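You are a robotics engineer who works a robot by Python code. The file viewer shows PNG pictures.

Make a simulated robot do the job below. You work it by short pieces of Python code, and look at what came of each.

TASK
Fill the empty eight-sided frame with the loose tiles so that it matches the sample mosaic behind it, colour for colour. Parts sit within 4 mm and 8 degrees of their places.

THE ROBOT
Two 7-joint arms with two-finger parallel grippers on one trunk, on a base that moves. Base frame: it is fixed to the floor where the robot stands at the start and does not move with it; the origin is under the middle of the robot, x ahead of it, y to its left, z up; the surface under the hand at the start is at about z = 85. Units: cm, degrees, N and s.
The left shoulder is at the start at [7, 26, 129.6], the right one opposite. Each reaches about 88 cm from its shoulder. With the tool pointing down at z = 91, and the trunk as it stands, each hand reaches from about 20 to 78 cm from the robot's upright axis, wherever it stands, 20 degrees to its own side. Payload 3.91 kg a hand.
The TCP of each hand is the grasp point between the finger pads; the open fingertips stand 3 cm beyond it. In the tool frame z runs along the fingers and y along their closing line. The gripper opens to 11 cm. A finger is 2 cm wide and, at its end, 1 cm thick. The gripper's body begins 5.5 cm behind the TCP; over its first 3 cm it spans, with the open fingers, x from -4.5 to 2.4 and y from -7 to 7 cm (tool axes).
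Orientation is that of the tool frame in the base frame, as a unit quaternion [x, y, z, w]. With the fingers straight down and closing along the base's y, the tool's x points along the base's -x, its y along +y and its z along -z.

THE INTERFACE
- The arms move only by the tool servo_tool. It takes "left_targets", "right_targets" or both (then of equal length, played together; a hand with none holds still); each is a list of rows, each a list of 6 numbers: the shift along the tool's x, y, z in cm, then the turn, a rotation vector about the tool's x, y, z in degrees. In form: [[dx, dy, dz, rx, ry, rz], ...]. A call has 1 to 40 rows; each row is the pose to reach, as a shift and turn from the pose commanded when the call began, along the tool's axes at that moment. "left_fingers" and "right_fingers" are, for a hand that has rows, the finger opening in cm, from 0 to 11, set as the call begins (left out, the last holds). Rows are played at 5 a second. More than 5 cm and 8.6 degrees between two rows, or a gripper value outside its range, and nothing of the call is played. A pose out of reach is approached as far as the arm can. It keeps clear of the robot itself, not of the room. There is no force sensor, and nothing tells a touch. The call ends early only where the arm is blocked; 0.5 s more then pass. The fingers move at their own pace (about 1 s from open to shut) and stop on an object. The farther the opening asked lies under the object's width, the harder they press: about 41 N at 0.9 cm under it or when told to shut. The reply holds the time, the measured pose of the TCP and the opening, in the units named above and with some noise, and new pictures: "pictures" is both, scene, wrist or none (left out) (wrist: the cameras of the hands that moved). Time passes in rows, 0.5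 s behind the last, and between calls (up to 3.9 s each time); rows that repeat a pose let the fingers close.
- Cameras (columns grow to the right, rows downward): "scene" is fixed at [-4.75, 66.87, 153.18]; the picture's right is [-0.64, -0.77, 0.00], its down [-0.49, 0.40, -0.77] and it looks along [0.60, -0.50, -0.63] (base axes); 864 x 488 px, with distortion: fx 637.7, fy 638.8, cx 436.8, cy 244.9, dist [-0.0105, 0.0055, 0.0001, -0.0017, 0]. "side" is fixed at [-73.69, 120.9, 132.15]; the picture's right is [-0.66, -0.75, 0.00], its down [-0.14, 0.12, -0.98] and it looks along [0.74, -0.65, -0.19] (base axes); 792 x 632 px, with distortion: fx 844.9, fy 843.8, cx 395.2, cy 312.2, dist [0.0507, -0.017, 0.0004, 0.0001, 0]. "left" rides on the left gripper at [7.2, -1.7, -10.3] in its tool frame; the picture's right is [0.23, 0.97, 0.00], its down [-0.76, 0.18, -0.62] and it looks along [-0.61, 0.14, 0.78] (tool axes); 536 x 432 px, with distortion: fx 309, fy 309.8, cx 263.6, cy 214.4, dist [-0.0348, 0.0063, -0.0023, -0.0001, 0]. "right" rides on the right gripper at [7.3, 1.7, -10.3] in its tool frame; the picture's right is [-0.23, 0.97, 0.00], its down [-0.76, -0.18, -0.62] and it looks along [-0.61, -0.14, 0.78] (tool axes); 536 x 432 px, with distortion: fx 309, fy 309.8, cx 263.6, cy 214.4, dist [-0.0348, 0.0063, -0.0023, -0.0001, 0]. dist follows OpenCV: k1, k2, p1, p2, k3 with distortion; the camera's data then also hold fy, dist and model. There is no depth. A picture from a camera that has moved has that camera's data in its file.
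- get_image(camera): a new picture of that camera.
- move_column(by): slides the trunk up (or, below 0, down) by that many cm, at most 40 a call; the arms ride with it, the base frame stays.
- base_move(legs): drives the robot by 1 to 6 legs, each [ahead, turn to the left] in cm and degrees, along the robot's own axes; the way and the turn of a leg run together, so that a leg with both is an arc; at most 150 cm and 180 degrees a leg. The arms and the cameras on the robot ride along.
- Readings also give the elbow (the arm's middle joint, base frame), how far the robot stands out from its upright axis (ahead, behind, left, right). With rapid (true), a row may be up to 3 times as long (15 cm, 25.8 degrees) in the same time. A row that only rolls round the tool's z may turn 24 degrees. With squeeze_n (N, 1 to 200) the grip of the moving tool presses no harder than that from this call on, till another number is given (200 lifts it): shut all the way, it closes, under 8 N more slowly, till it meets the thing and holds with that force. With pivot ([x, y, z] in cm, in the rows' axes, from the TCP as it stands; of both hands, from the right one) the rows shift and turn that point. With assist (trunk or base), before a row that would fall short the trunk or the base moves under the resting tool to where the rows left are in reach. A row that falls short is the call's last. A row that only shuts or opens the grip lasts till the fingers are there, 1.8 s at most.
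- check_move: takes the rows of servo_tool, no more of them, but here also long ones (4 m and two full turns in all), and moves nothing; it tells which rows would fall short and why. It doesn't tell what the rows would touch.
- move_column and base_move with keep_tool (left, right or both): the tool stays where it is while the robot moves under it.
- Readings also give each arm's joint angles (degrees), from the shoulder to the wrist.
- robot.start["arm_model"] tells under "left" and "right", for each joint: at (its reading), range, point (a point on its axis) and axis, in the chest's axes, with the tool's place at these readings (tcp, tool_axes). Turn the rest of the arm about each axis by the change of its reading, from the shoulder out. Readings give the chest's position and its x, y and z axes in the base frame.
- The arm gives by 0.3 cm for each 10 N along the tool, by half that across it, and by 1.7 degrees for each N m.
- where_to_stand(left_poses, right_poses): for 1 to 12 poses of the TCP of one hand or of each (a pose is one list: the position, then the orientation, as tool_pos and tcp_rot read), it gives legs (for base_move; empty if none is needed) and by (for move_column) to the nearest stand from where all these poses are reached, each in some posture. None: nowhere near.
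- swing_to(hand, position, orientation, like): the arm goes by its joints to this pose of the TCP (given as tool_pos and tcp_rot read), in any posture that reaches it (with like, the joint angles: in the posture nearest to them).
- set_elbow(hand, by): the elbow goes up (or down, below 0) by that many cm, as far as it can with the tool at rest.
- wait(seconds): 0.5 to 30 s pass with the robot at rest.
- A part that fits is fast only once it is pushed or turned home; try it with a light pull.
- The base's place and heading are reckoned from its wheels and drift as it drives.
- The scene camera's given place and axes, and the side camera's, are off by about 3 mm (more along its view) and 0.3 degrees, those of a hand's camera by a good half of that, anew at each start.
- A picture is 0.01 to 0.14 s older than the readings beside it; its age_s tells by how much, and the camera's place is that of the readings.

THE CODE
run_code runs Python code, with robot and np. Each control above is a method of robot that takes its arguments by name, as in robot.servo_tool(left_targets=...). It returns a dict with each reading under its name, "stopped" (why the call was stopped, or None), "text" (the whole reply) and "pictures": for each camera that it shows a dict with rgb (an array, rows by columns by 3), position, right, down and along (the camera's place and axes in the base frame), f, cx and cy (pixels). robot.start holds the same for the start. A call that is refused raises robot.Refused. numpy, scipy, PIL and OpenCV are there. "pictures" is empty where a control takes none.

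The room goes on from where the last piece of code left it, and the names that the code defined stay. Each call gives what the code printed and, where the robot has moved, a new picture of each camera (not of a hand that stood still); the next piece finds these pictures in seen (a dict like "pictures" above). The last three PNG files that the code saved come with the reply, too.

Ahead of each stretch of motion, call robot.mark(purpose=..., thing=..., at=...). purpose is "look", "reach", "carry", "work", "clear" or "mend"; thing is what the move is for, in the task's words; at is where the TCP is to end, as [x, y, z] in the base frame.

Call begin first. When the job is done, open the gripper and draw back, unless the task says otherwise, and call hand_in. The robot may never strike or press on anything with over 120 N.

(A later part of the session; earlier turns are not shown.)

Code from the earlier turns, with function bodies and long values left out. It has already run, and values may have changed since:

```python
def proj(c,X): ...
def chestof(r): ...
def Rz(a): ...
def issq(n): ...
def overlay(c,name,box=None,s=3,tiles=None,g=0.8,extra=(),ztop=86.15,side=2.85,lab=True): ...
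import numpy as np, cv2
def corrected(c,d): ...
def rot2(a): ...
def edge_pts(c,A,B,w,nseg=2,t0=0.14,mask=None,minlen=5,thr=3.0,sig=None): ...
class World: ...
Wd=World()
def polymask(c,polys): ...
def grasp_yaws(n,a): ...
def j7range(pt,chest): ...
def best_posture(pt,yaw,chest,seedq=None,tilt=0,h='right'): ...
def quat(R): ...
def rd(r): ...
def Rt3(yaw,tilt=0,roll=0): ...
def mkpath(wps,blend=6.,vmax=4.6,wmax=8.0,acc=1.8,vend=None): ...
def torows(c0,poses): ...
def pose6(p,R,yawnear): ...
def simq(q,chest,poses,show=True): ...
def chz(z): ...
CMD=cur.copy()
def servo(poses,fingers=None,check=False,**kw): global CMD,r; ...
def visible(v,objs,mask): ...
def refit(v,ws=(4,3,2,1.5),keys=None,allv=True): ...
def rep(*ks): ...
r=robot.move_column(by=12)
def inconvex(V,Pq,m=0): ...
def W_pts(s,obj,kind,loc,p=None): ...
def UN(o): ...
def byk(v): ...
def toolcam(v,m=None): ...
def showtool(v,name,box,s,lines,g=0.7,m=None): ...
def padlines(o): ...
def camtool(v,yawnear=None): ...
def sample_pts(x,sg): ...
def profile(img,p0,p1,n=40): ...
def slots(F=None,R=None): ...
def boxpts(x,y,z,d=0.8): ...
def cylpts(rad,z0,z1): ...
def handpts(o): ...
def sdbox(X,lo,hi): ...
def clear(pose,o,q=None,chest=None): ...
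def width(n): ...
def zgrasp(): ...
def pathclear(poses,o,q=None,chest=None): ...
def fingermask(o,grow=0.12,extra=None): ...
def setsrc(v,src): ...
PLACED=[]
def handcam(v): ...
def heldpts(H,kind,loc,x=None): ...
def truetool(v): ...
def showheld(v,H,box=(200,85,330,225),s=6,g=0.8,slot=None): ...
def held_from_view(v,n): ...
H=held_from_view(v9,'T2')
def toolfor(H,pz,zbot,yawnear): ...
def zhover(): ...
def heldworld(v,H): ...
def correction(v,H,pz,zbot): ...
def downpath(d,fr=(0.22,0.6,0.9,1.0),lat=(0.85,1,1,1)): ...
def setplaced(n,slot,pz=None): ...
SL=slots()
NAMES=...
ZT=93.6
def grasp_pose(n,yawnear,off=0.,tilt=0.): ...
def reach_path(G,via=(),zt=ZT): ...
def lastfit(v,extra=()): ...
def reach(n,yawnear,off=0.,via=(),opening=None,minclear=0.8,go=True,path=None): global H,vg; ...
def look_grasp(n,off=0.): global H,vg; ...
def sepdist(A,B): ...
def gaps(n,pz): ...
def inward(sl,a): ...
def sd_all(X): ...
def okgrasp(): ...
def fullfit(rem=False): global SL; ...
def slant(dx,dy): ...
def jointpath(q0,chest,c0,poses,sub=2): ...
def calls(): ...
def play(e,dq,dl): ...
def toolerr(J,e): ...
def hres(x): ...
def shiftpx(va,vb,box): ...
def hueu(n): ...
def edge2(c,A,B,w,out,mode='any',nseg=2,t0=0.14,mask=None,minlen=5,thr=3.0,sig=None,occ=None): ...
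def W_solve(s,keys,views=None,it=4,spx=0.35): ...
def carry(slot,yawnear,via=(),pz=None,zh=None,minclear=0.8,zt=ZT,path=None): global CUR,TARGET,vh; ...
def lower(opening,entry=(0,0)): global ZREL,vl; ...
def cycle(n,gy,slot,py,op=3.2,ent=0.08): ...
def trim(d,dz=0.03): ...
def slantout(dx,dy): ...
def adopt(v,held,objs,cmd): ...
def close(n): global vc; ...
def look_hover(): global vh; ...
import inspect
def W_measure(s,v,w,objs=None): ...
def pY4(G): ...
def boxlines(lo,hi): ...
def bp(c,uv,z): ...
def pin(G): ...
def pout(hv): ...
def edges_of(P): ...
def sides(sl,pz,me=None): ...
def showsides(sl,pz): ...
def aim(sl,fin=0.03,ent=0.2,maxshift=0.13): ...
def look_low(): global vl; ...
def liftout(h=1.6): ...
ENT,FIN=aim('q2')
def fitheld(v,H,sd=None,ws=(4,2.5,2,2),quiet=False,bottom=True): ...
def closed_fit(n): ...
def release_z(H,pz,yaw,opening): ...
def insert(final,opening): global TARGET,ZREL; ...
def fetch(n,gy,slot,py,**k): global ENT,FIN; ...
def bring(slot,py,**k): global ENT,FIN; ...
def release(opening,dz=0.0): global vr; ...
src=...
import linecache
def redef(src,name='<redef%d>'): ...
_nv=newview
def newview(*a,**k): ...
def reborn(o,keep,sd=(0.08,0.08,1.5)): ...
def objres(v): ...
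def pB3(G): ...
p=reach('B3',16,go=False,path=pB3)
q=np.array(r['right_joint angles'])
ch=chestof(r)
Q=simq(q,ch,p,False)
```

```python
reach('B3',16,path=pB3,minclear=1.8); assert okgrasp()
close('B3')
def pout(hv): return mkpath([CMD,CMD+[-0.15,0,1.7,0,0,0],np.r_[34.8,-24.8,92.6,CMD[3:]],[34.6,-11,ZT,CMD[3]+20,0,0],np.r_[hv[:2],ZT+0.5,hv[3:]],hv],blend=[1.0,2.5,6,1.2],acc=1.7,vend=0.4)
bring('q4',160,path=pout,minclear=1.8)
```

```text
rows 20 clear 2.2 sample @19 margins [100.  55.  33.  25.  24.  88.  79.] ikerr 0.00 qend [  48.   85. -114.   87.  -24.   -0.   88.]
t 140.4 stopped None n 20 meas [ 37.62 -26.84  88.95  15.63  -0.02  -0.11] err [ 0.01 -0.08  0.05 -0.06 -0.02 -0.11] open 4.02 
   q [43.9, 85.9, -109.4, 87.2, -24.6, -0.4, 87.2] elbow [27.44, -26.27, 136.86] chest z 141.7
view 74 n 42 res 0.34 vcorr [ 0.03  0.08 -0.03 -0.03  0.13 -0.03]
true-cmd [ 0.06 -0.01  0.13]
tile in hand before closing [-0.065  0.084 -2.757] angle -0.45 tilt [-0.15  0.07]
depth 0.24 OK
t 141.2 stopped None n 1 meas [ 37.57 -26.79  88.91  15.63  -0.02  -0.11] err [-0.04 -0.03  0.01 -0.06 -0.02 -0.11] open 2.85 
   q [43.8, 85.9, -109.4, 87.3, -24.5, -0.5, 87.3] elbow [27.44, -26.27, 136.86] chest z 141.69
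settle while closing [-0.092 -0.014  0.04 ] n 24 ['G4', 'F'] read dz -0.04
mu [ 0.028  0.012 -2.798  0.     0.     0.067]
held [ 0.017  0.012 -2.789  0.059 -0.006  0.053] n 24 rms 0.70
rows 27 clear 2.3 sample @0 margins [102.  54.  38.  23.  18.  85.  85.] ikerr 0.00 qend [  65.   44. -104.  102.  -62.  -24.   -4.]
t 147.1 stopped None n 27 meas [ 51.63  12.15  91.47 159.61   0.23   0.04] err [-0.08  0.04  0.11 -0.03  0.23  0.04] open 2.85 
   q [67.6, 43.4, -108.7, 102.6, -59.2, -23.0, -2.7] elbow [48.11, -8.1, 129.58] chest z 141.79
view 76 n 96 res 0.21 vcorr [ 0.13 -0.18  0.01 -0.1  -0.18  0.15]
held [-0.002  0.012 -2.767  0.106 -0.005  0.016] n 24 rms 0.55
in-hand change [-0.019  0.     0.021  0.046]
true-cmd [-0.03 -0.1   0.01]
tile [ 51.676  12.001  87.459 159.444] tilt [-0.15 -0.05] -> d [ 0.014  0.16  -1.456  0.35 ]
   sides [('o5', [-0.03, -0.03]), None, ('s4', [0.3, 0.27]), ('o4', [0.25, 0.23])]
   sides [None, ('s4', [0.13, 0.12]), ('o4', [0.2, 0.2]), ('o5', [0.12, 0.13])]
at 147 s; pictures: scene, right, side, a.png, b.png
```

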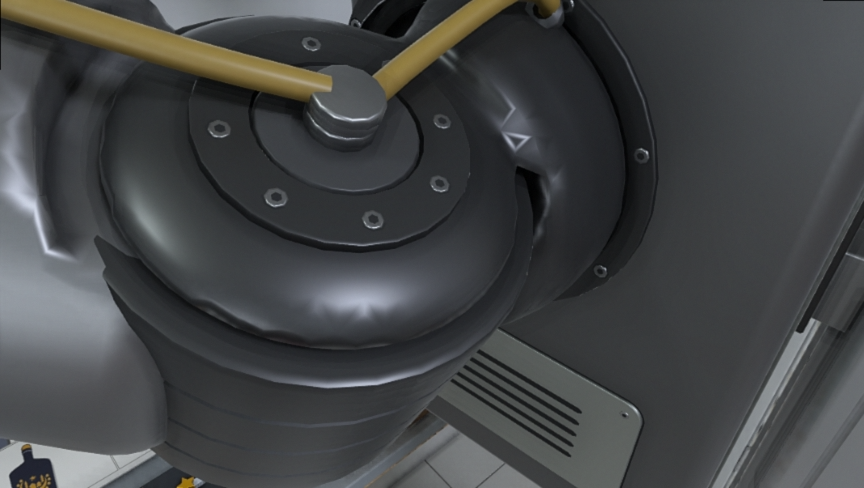

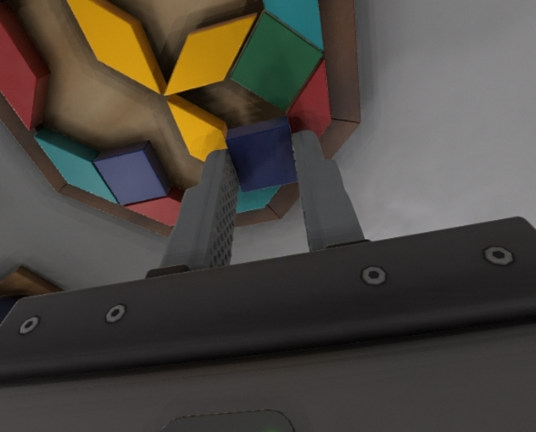

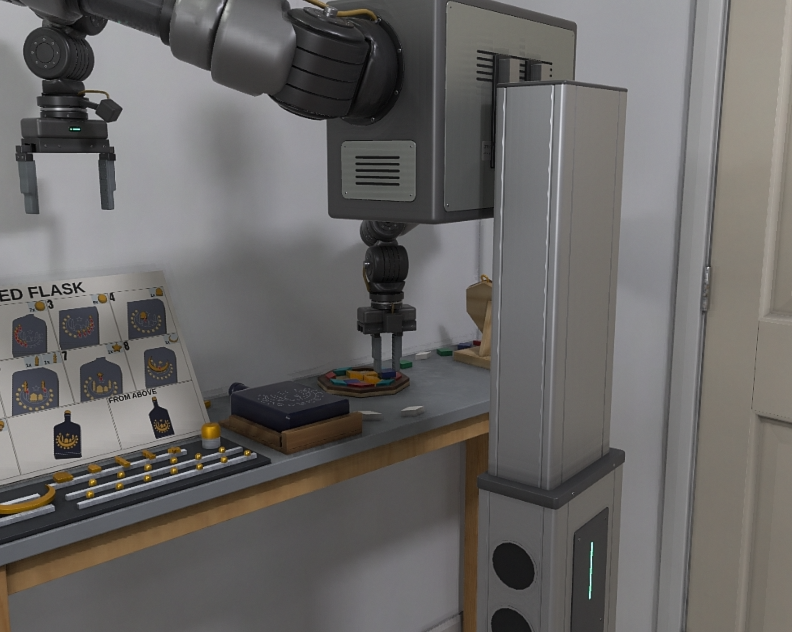

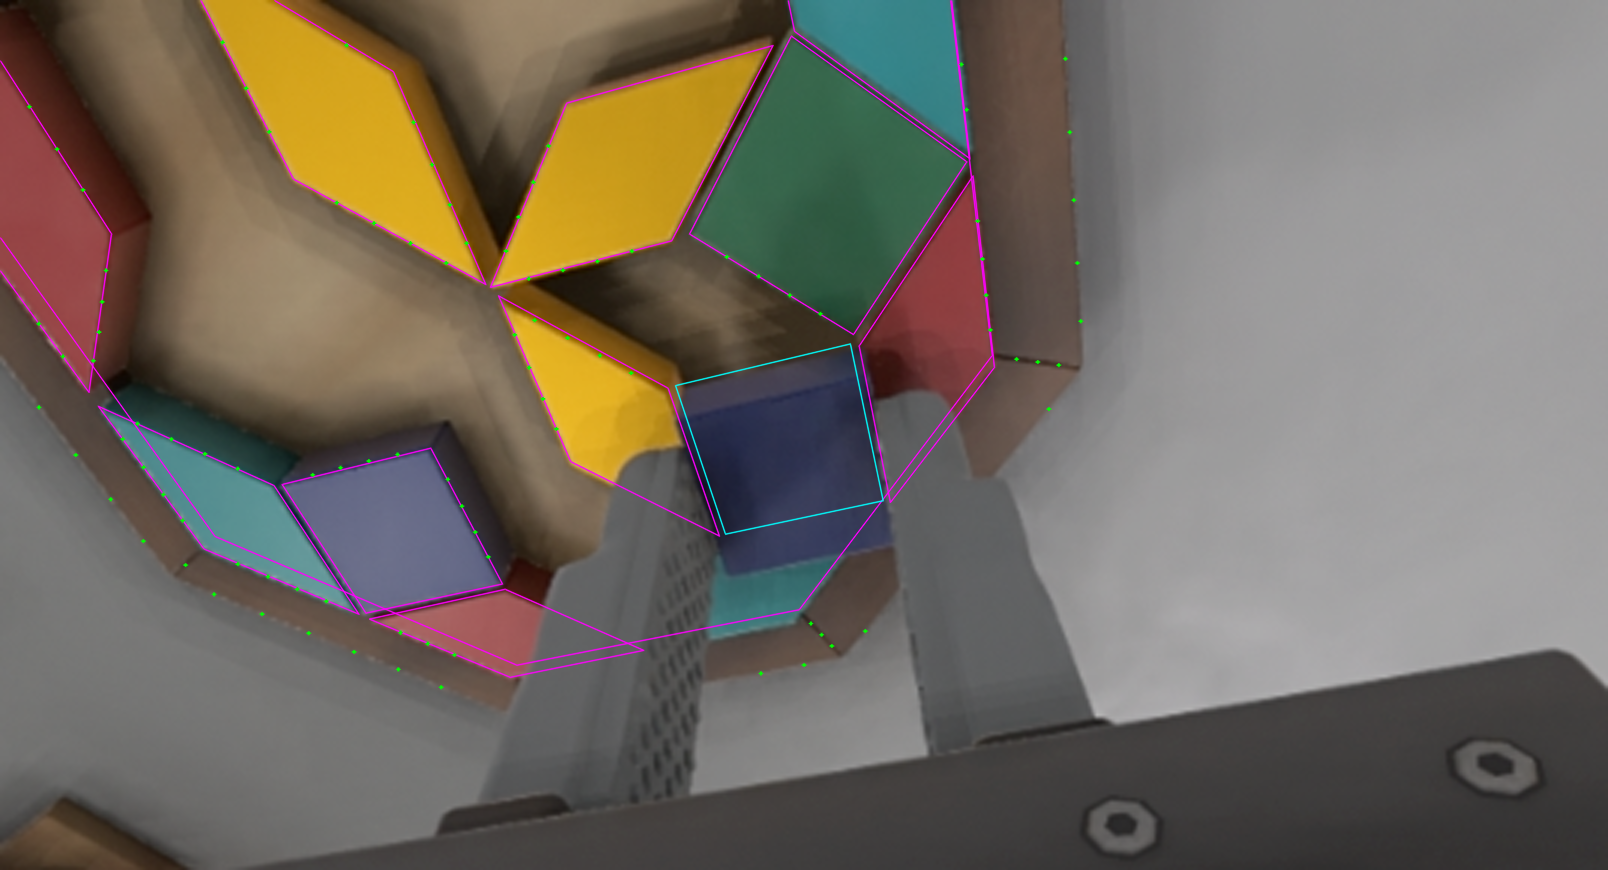

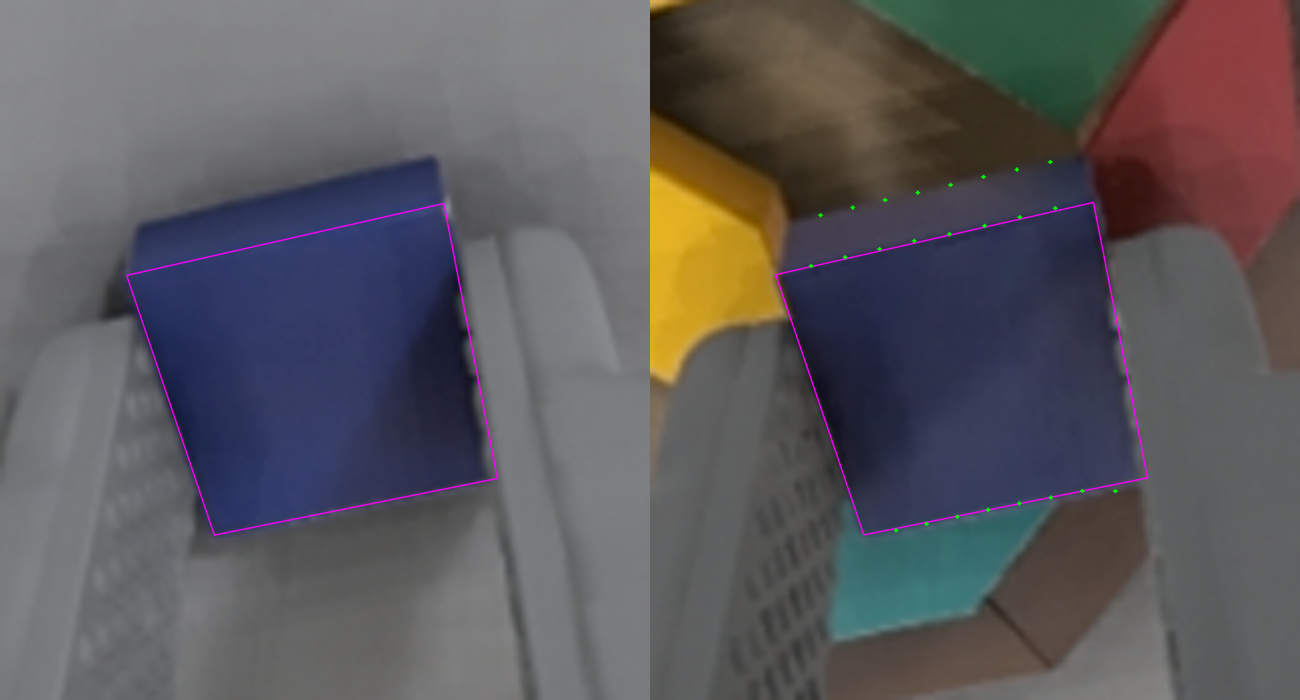

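```python
src=inspect.getsource(insert).replace("np.array([.4,.6,.4])*eh[:3]+np.array([.6,.4,.6])*[-0.01,0.06,0.04]","np.array([.45,.7,.4])*eh[:3]+np.array([.55,.3,.6])*[-0.01,0.07,0.02]"); redef(src)
d=insert(FIN,3.6)
```

```text
tile [ 51.676  12.001  87.459 159.444] tilt [-0.15 -0.05] -> d [ 0.014  0.16  -0.329  0.35 ]
drop 0.35 hover err [-0.02 -0.1   0.01 -0.27] pred [-0.02 -0.05  0.02 -0.19]
t 148.4 stopped None n 6 meas [ 51.51  12.37  90.26 160.08   0.11   0.02] err [-0.02  0.08  0.02  0.17  0.11  0.02] open 2.85 
   q [66.3, 42.6, -108.9, 101.1, -58.0, -23.5, -4.1] elbow [48.18, -7.86, 129.26] chest z 141.79
view 77 n 87 res 0.24 vcorr [ 0.13 -0.05 -0.1  -0.05 -0.18  0.08]
true-cmd [ 0.01 -0.04  0.07]
in-hand vs hover [ 0.004 -0.     0.001 -0.032  0.003 -0.011]
tile [ 51.538  12.238  86.409 159.969] tilt [-0.16 -0.08] -> d [-0.036 -0.008 -0.054 -0.175]
   sides [('o5', [0.14, 0.15]), None, ('s4', [0.11, 0.1]), ('o4', [0.03, 0.04])]
at 148 s; pictures: scene, right, side, a.png, b.png
```

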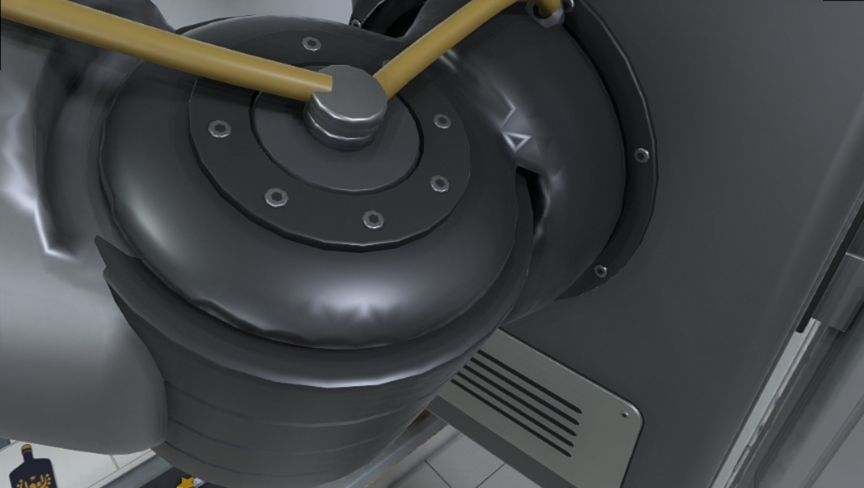

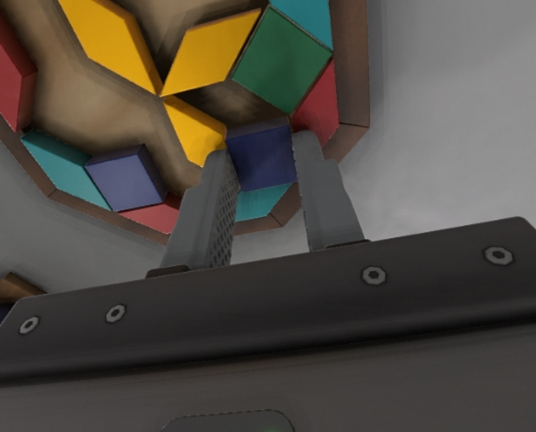

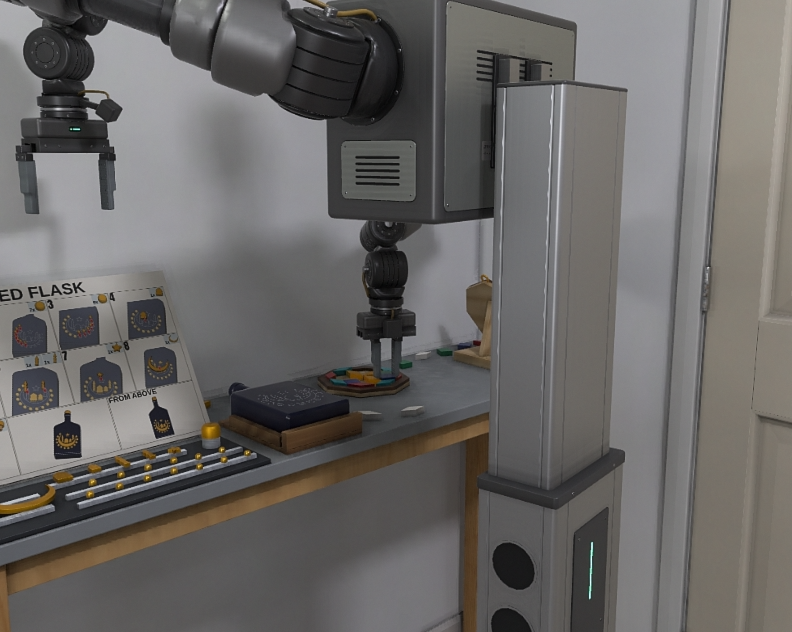

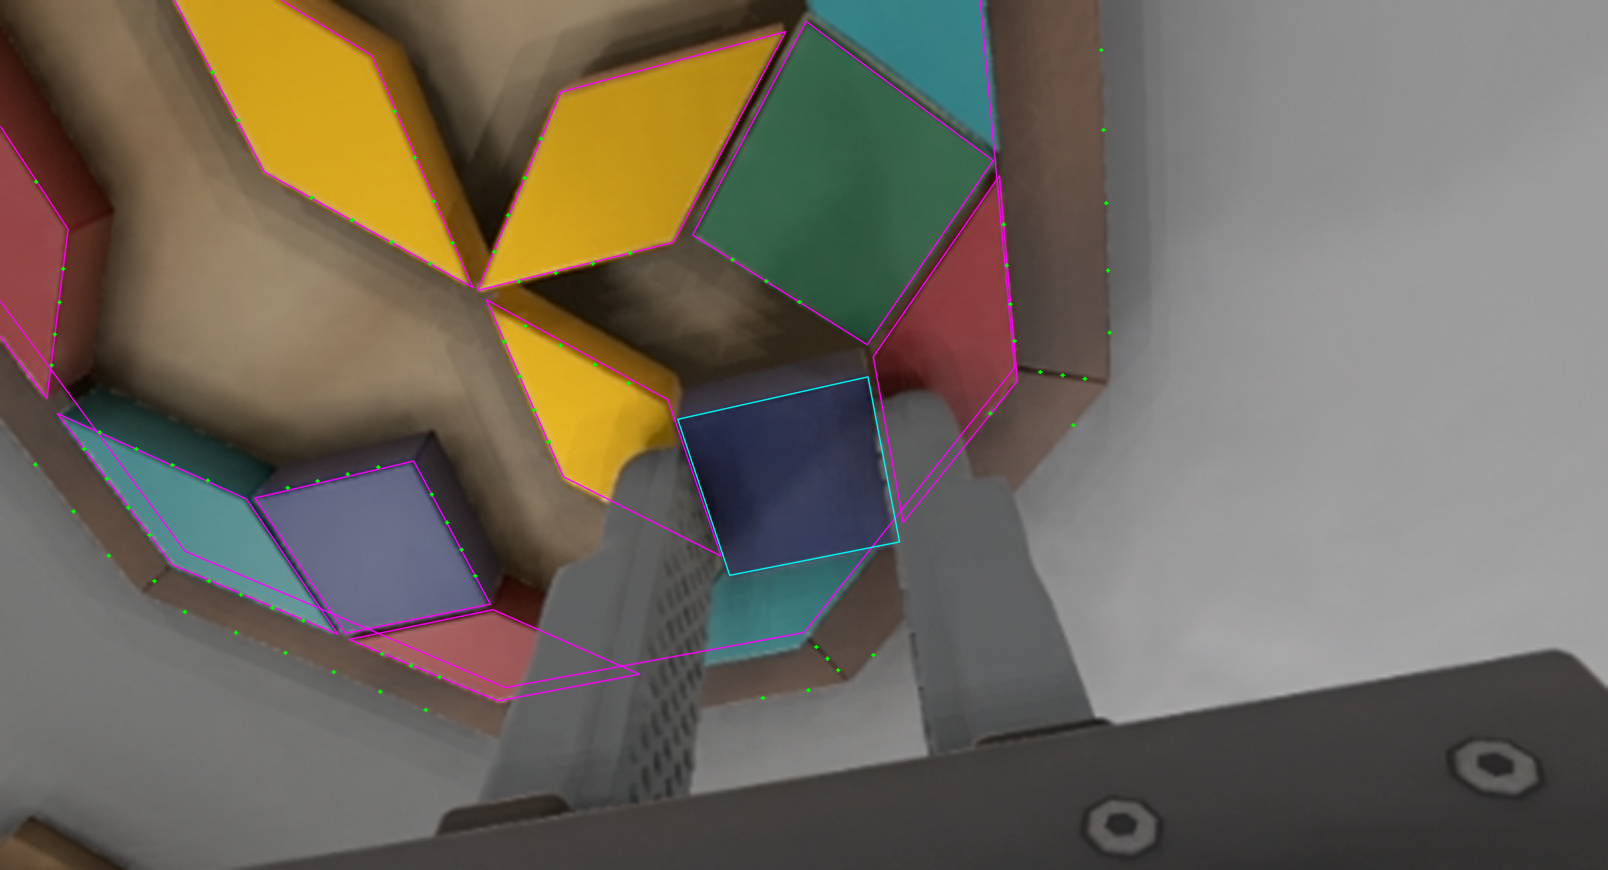

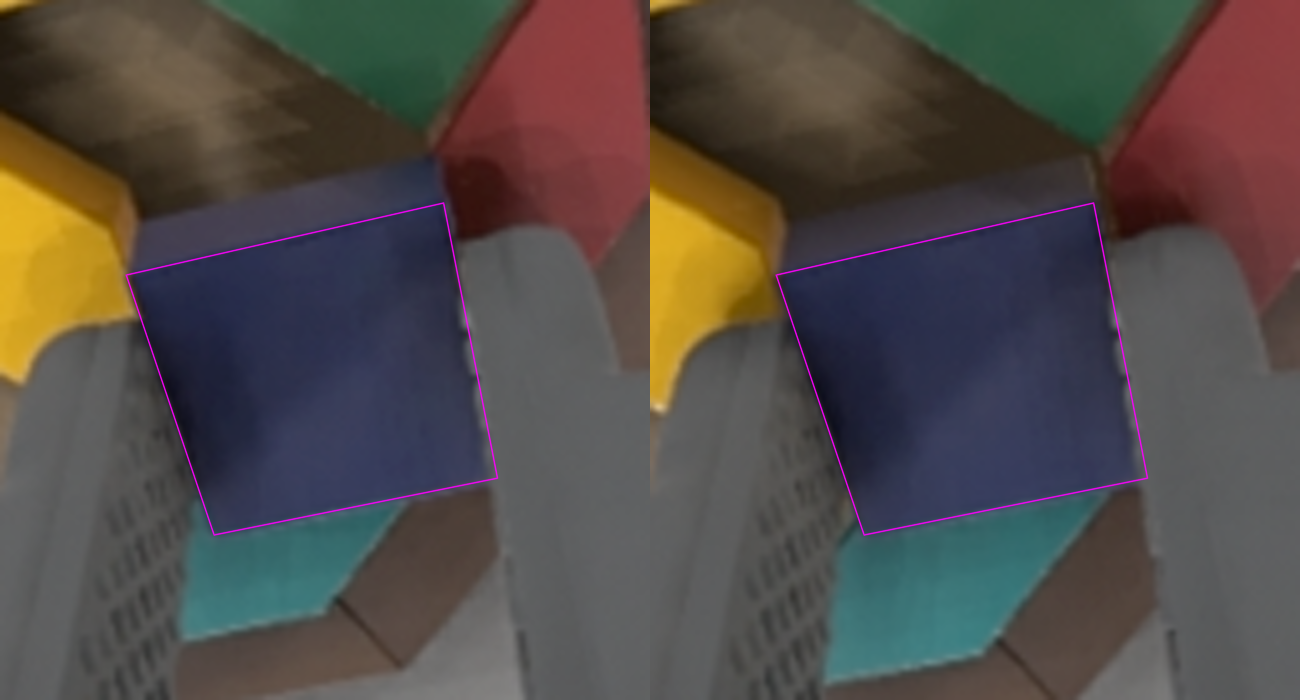

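```python
release(3.6)
assert np.abs(Wd.p['B3f']-SL['q4'][1])[:2].max()<0.2
p=reach('G2',88,go=False)
for y in(88,-2): print(clear(grasp_pose('G2',y),4.05))
```

```text
t 149.2 stopped None n 1 meas [ 51.45  12.28  90.31 160.08   0.11   0.02] err [-0.08 -0.01  0.07  0.17  0.11  0.02] open 3.65 
   q [66.3, 42.7, -108.9, 101.2, -58.0, -23.5, -4.1] elbow [48.08, -7.8, 128.96] chest z 141.79
view 78 n 92 res 0.2 vcorr [ 0.12 -0.07 -0.09 -0.03 -0.22  0.12]
placed B3f q4 moved at release [ 0.04  -0.015 -0.886] off slot [-0.019  0.034 -0.676]
   sides [None, ('s4', [0.13, 0.08]), ('o4', [0.09, 0.06]), ('o5', [0.16, 0.13])]
rows 15 clear 3.8 backwall @12 margins [100.  66.  38.  39.  22.  92. 135.] ikerr 0.00 qend [  63.   49. -100.   72.  -55.   -7.   35.]
(np.float64(3.798190947064782), 'backwall')
(np.float64(4.985719000149459), 'backwall')
at 149 s; pictures: scene, right, side, c.png
```

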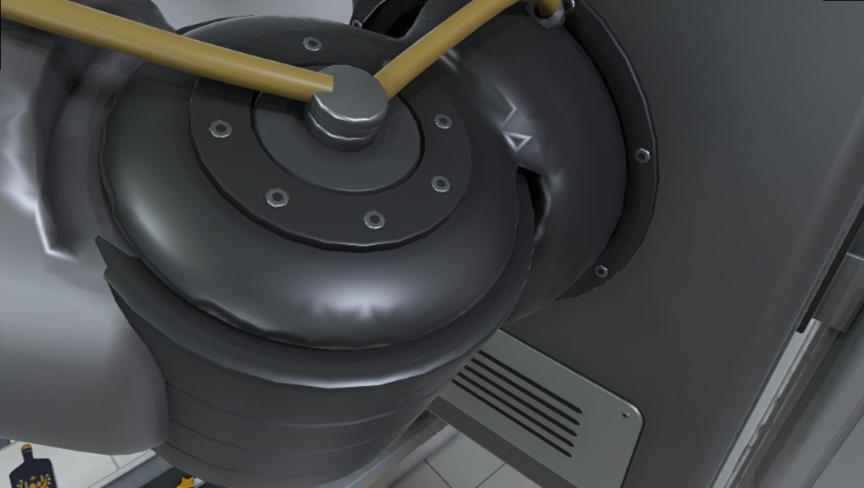

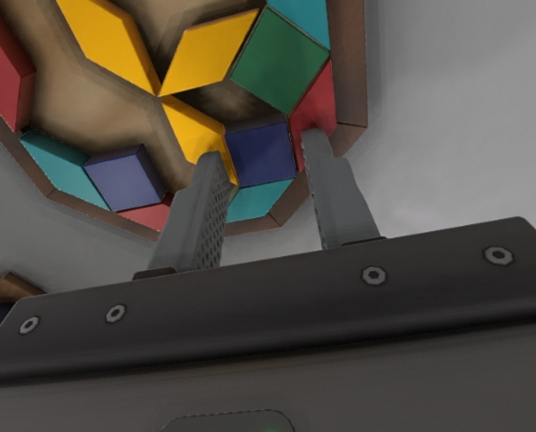

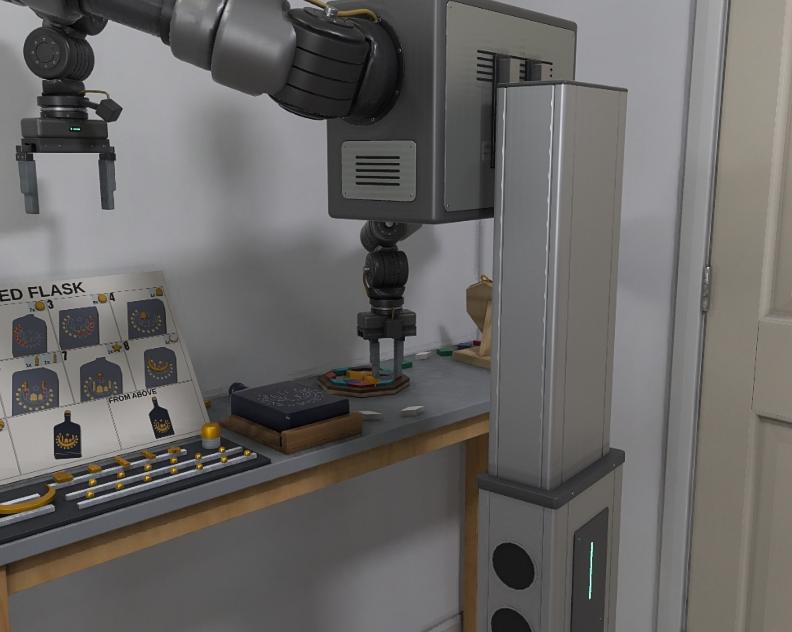

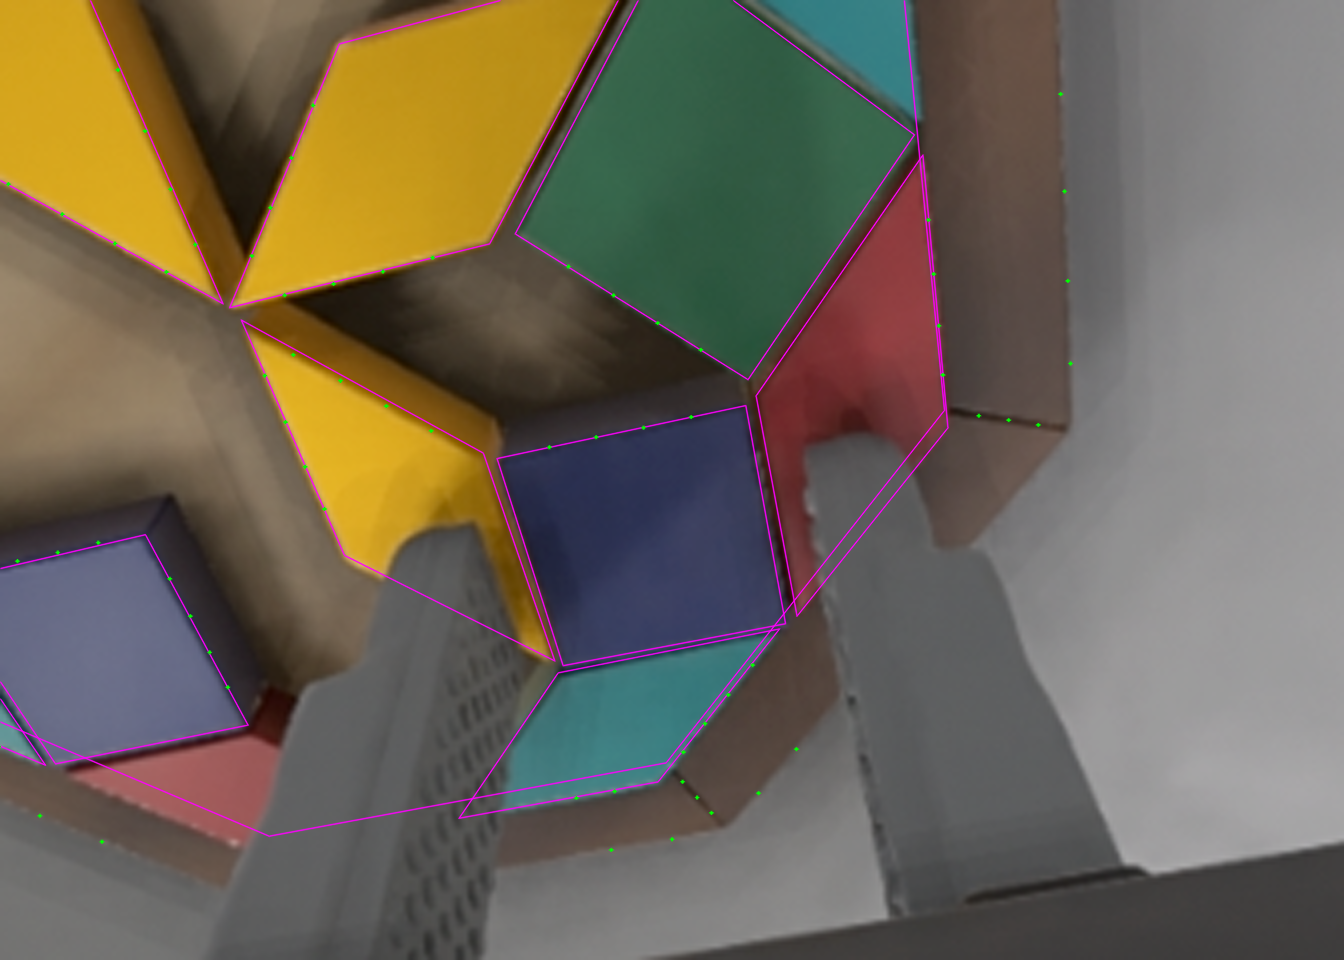

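```python
fetch('G2',88,'q1',115)
assert np.abs(H['x1']-H['x0'])[:3].max()<0.1
d=insert(FIN,3.6)
```

```text
rows 15 clear 3.8 backwall @12 margins [100.  66.  38.  39.  22.  92. 135.] ikerr 0.00 qend [  63.   49. -100.   72.  -55.   -7.   35.]
t 152.5 stopped None n 15 meas [61.73 -1.42 89.05 88.38 -0.08 -0.08] err [-0.12  0.09  0.15  0.16 -0.08 -0.08] open 4.03 
   q [63.4, 49.6, -100.6, 72.3, -55.4, -7.2, 35.1] elbow [45.79, -11.74, 128.85] chest z 141.96
view 79 n 18 res 0.82 vcorr [-0.09 -0.03 -0.01  0.01 -0.1  -0.02]
true-cmd [-0.02  0.03  0.14]
tile in hand before closing [ 0.028  0.004 -2.769] angle -0.02 tilt [ 0.06 -0.01]
depth 0.23 OK
t 153.3 stopped None n 1 meas [61.75 -1.42 89.04 88.38 -0.08 -0.08] err [-0.1   0.09  0.14  0.16 -0.08 -0.08] open 2.83 
   q [63.4, 49.6, -100.6, 72.3, -55.3, -7.2, 35.1] elbow [45.79, -11.74, 128.85] chest z 141.96
settle while closing [0. 0. 0.] n 0 ['F'] read dz -0.01
size says -0.01
mu [ 0.028  0.012 -2.769  0.     0.    -0.012]
held [ 0.116  0.012 -2.889  0.24  -0.011  0.027] n 24 rms 0.84
rows 13 clear 3.8 backwall @0 margins [100.  55.  45.  54.  17.  98. 130.] ikerr 0.00 qend [  67.   32. -102.   86.  -64.  -17.   39.]
t 156.5 stopped None n 13 meas [ 57.94  18.92  91.5  114.5    0.06  -0.1 ] err [-0.15 -0.02  0.04  0.09  0.06 -0.1 ] open 2.83 
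   q [68.0, 31.6, -102.6, 86.5, -64.5, -17.3, 39.9] elbow [50.65, -0.69, 128.51] chest z 141.96
view 81 n 94 res 0.23 vcorr [-0.13 -0.08 -0.09 -0.15 -0.18  0.2 ]
held [ 0.032  0.012 -2.688  0.256 -0.013  0.03 ] n 24 rms 0.81
in-hand change [-0.084  0.     0.201  0.016]
true-cmd [ 0.03 -0.08  0.09]
tile [ 58.101  18.887  87.726 114.474] tilt [-0.02 -0.03] -> d [-0.065  0.209 -1.723  0.274]
   sides [None, None, ('o1', [0.24, 0.23]), ('o2', [0.43, 0.41])]
   sides [None, None, ('o1', [0.2, 0.21]), ('o2', [0.21, 0.2])]
Traceback (most recent call last):
  File "code104", line 2, in <module>
    assert np.abs(H['x1']-H['x0'])[:3].max()<0.1
           ^^^^^^^^^^^^^^^^^^^^^^^^^^^^^^^^^^^^^
AssertionError
at 156 s; pictures: scene, right, side, a.png, b.png
```

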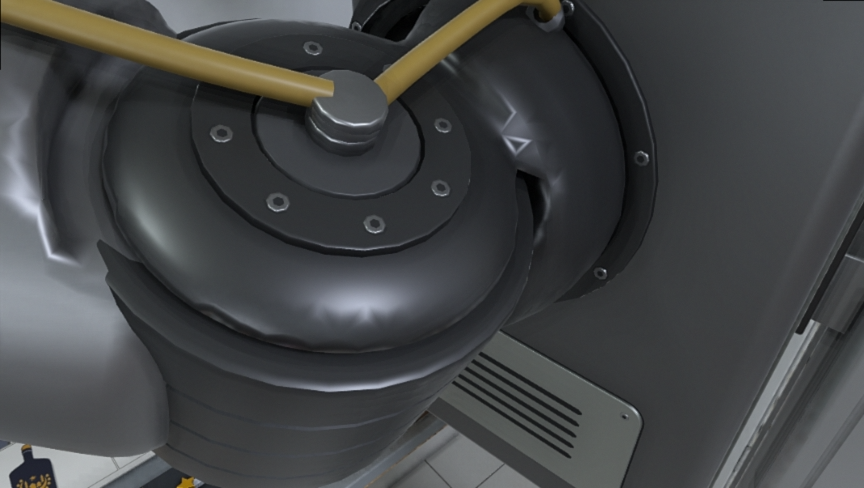

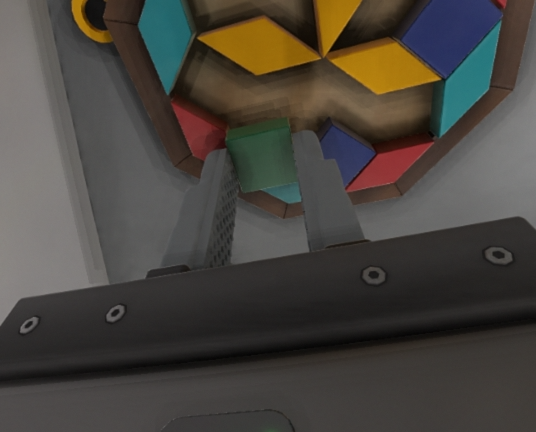

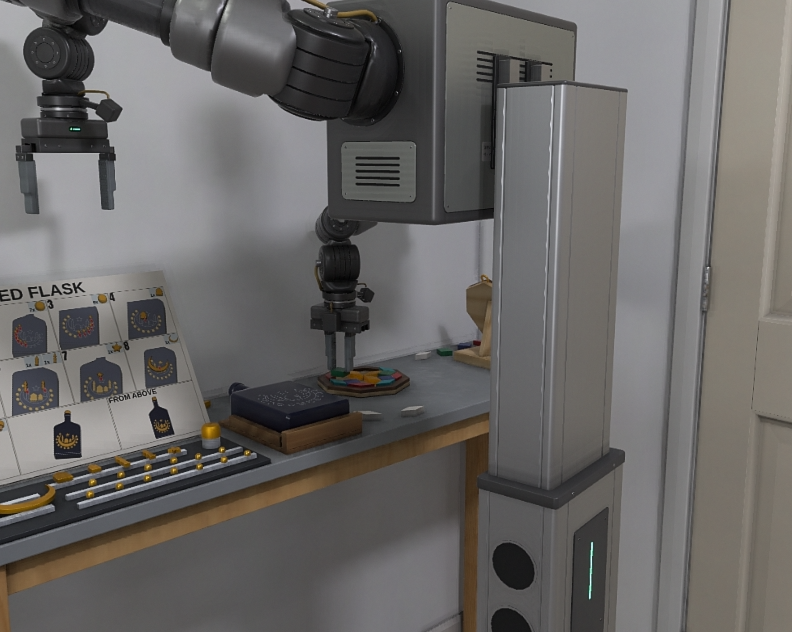

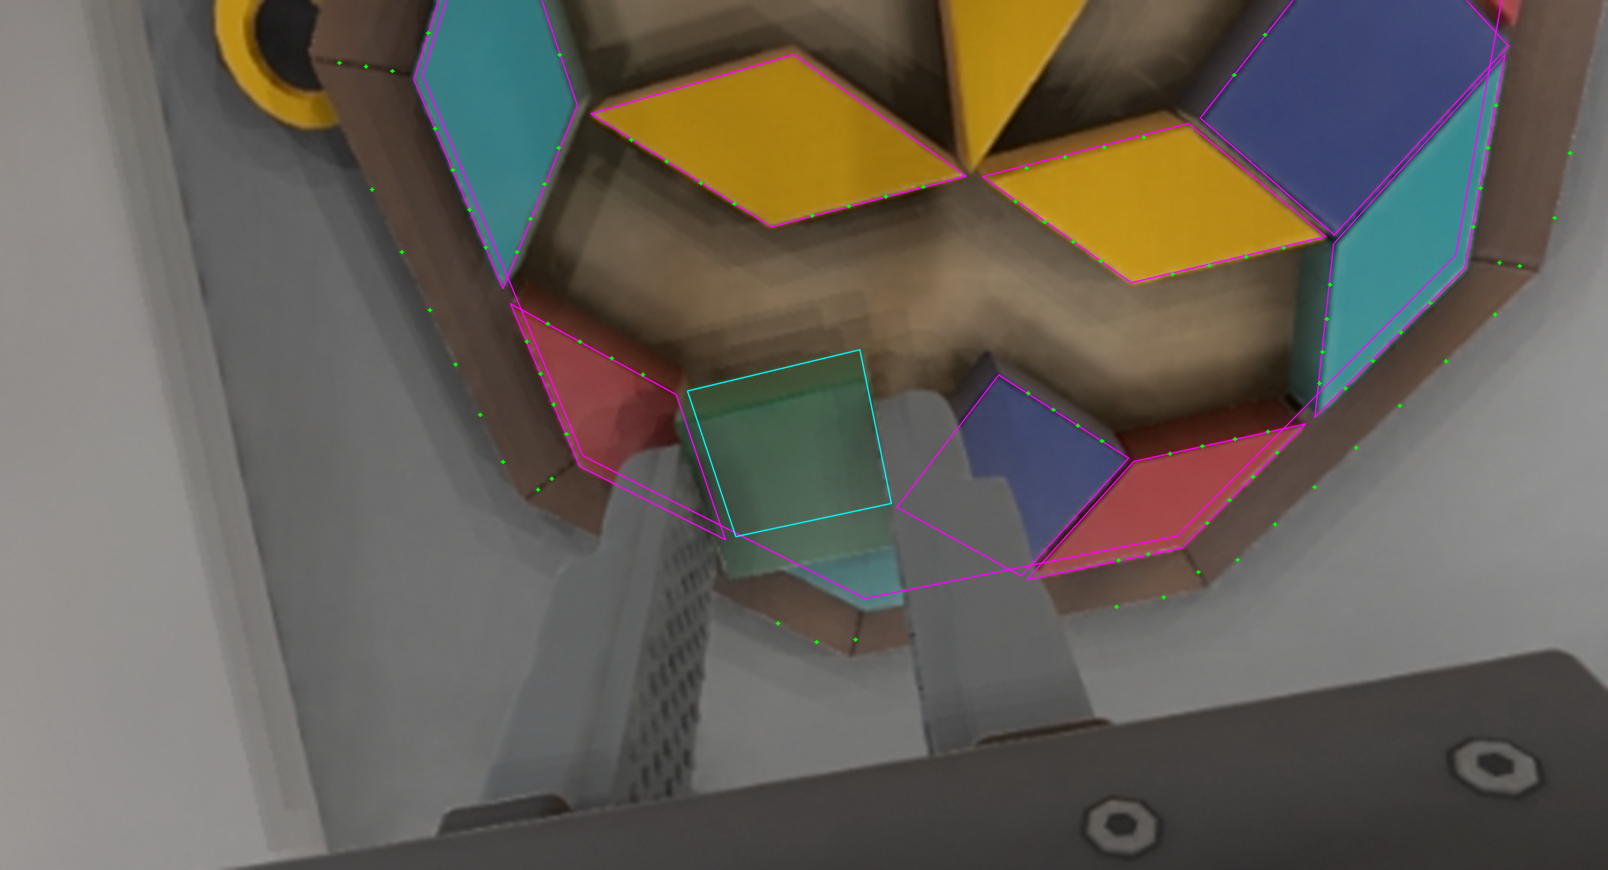

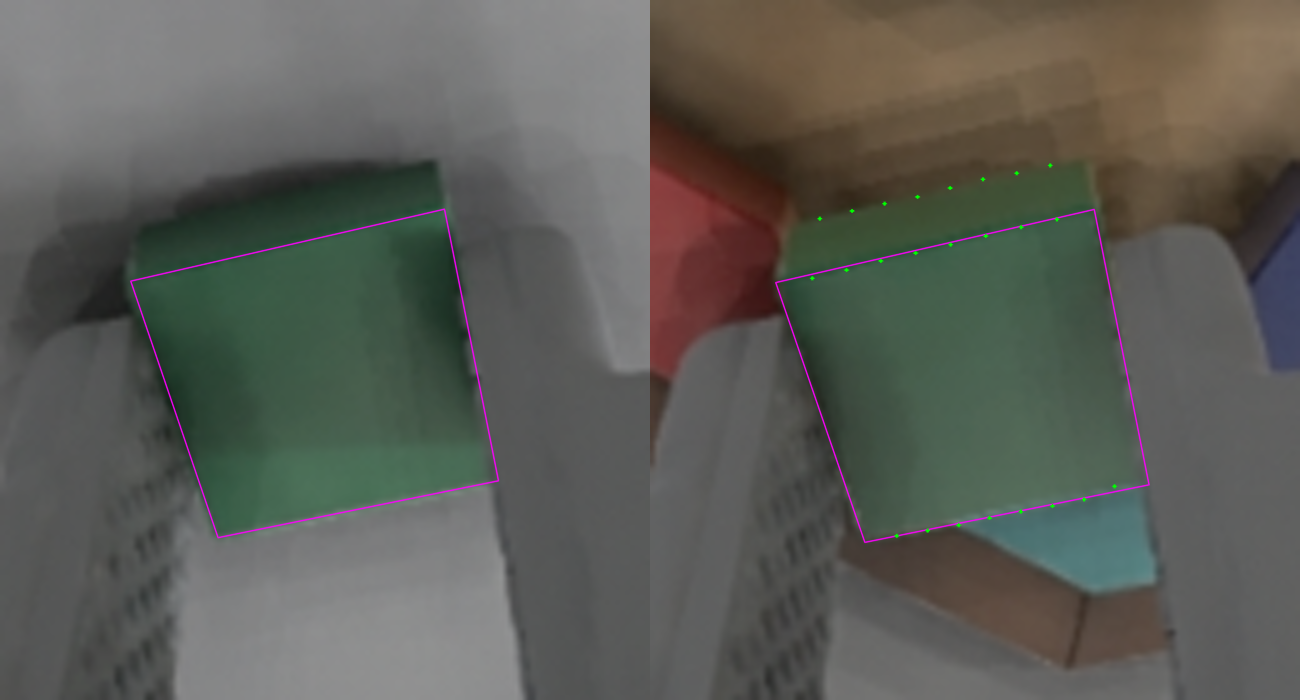

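```python
redef(inspect.getsource(closed_fit).replace("H['sz']=0.04","H['sz']=0.015").replace("H['sz']=0.06","H['sz']=0.02"))
H['sz']=0.015; H['x0']=fitheld(vc,H).copy(); H['x1']=fitheld(vh,H).copy(); H['x']=(H['x0']+H['x1'])/2
d=insert(FIN,3.6)
```

```text
held [ 0.058  0.012 -2.782  0.214 -0.01   0.067] n 24 rms 1.04
held [ 0.073  0.012 -2.76   0.189 -0.008 -0.005] n 23 rms 0.87
tile [ 58.087  18.918  87.643 114.421] tilt [-0.02 -0.03] -> d [-0.051  0.179 -0.513  0.328]
drop 0.36 hover err [ 0.03 -0.07  0.09 -0.19] pred [ 0.01 -0.03  0.05 -0.13]
t 157.8 stopped None n 6 meas [ 58.13  19.19  90.46 114.49   0.19   0.12] err [-0.03 -0.15  0.25 -0.18  0.19  0.12] open 2.83 
   q [66.9, 30.5, -102.8, 84.1, -63.3, -17.3, 38.5] elbow [51.03, 0.04, 127.89] chest z 141.86
view 82 n 93 res 0.24 vcorr [-0.04 -0.13 -0.01 -0.22 -0.13  0.22]
true-cmd [ 0.04 -0.2   0.2 ]
in-hand vs hover [-0.017 -0.    -0.007  0.191 -0.009 -0.024]
tile [ 58.177  19.195  86.519 114.41 ] tilt [-0.12 -0.02] -> d [-0.043  0.167 -0.156  0.339]
   sides [None, None, ('o1', [0.04, 0.03]), ('o2', [0.18, 0.16])]
at 158 s; pictures: scene, right, side, a.png, b.png
```

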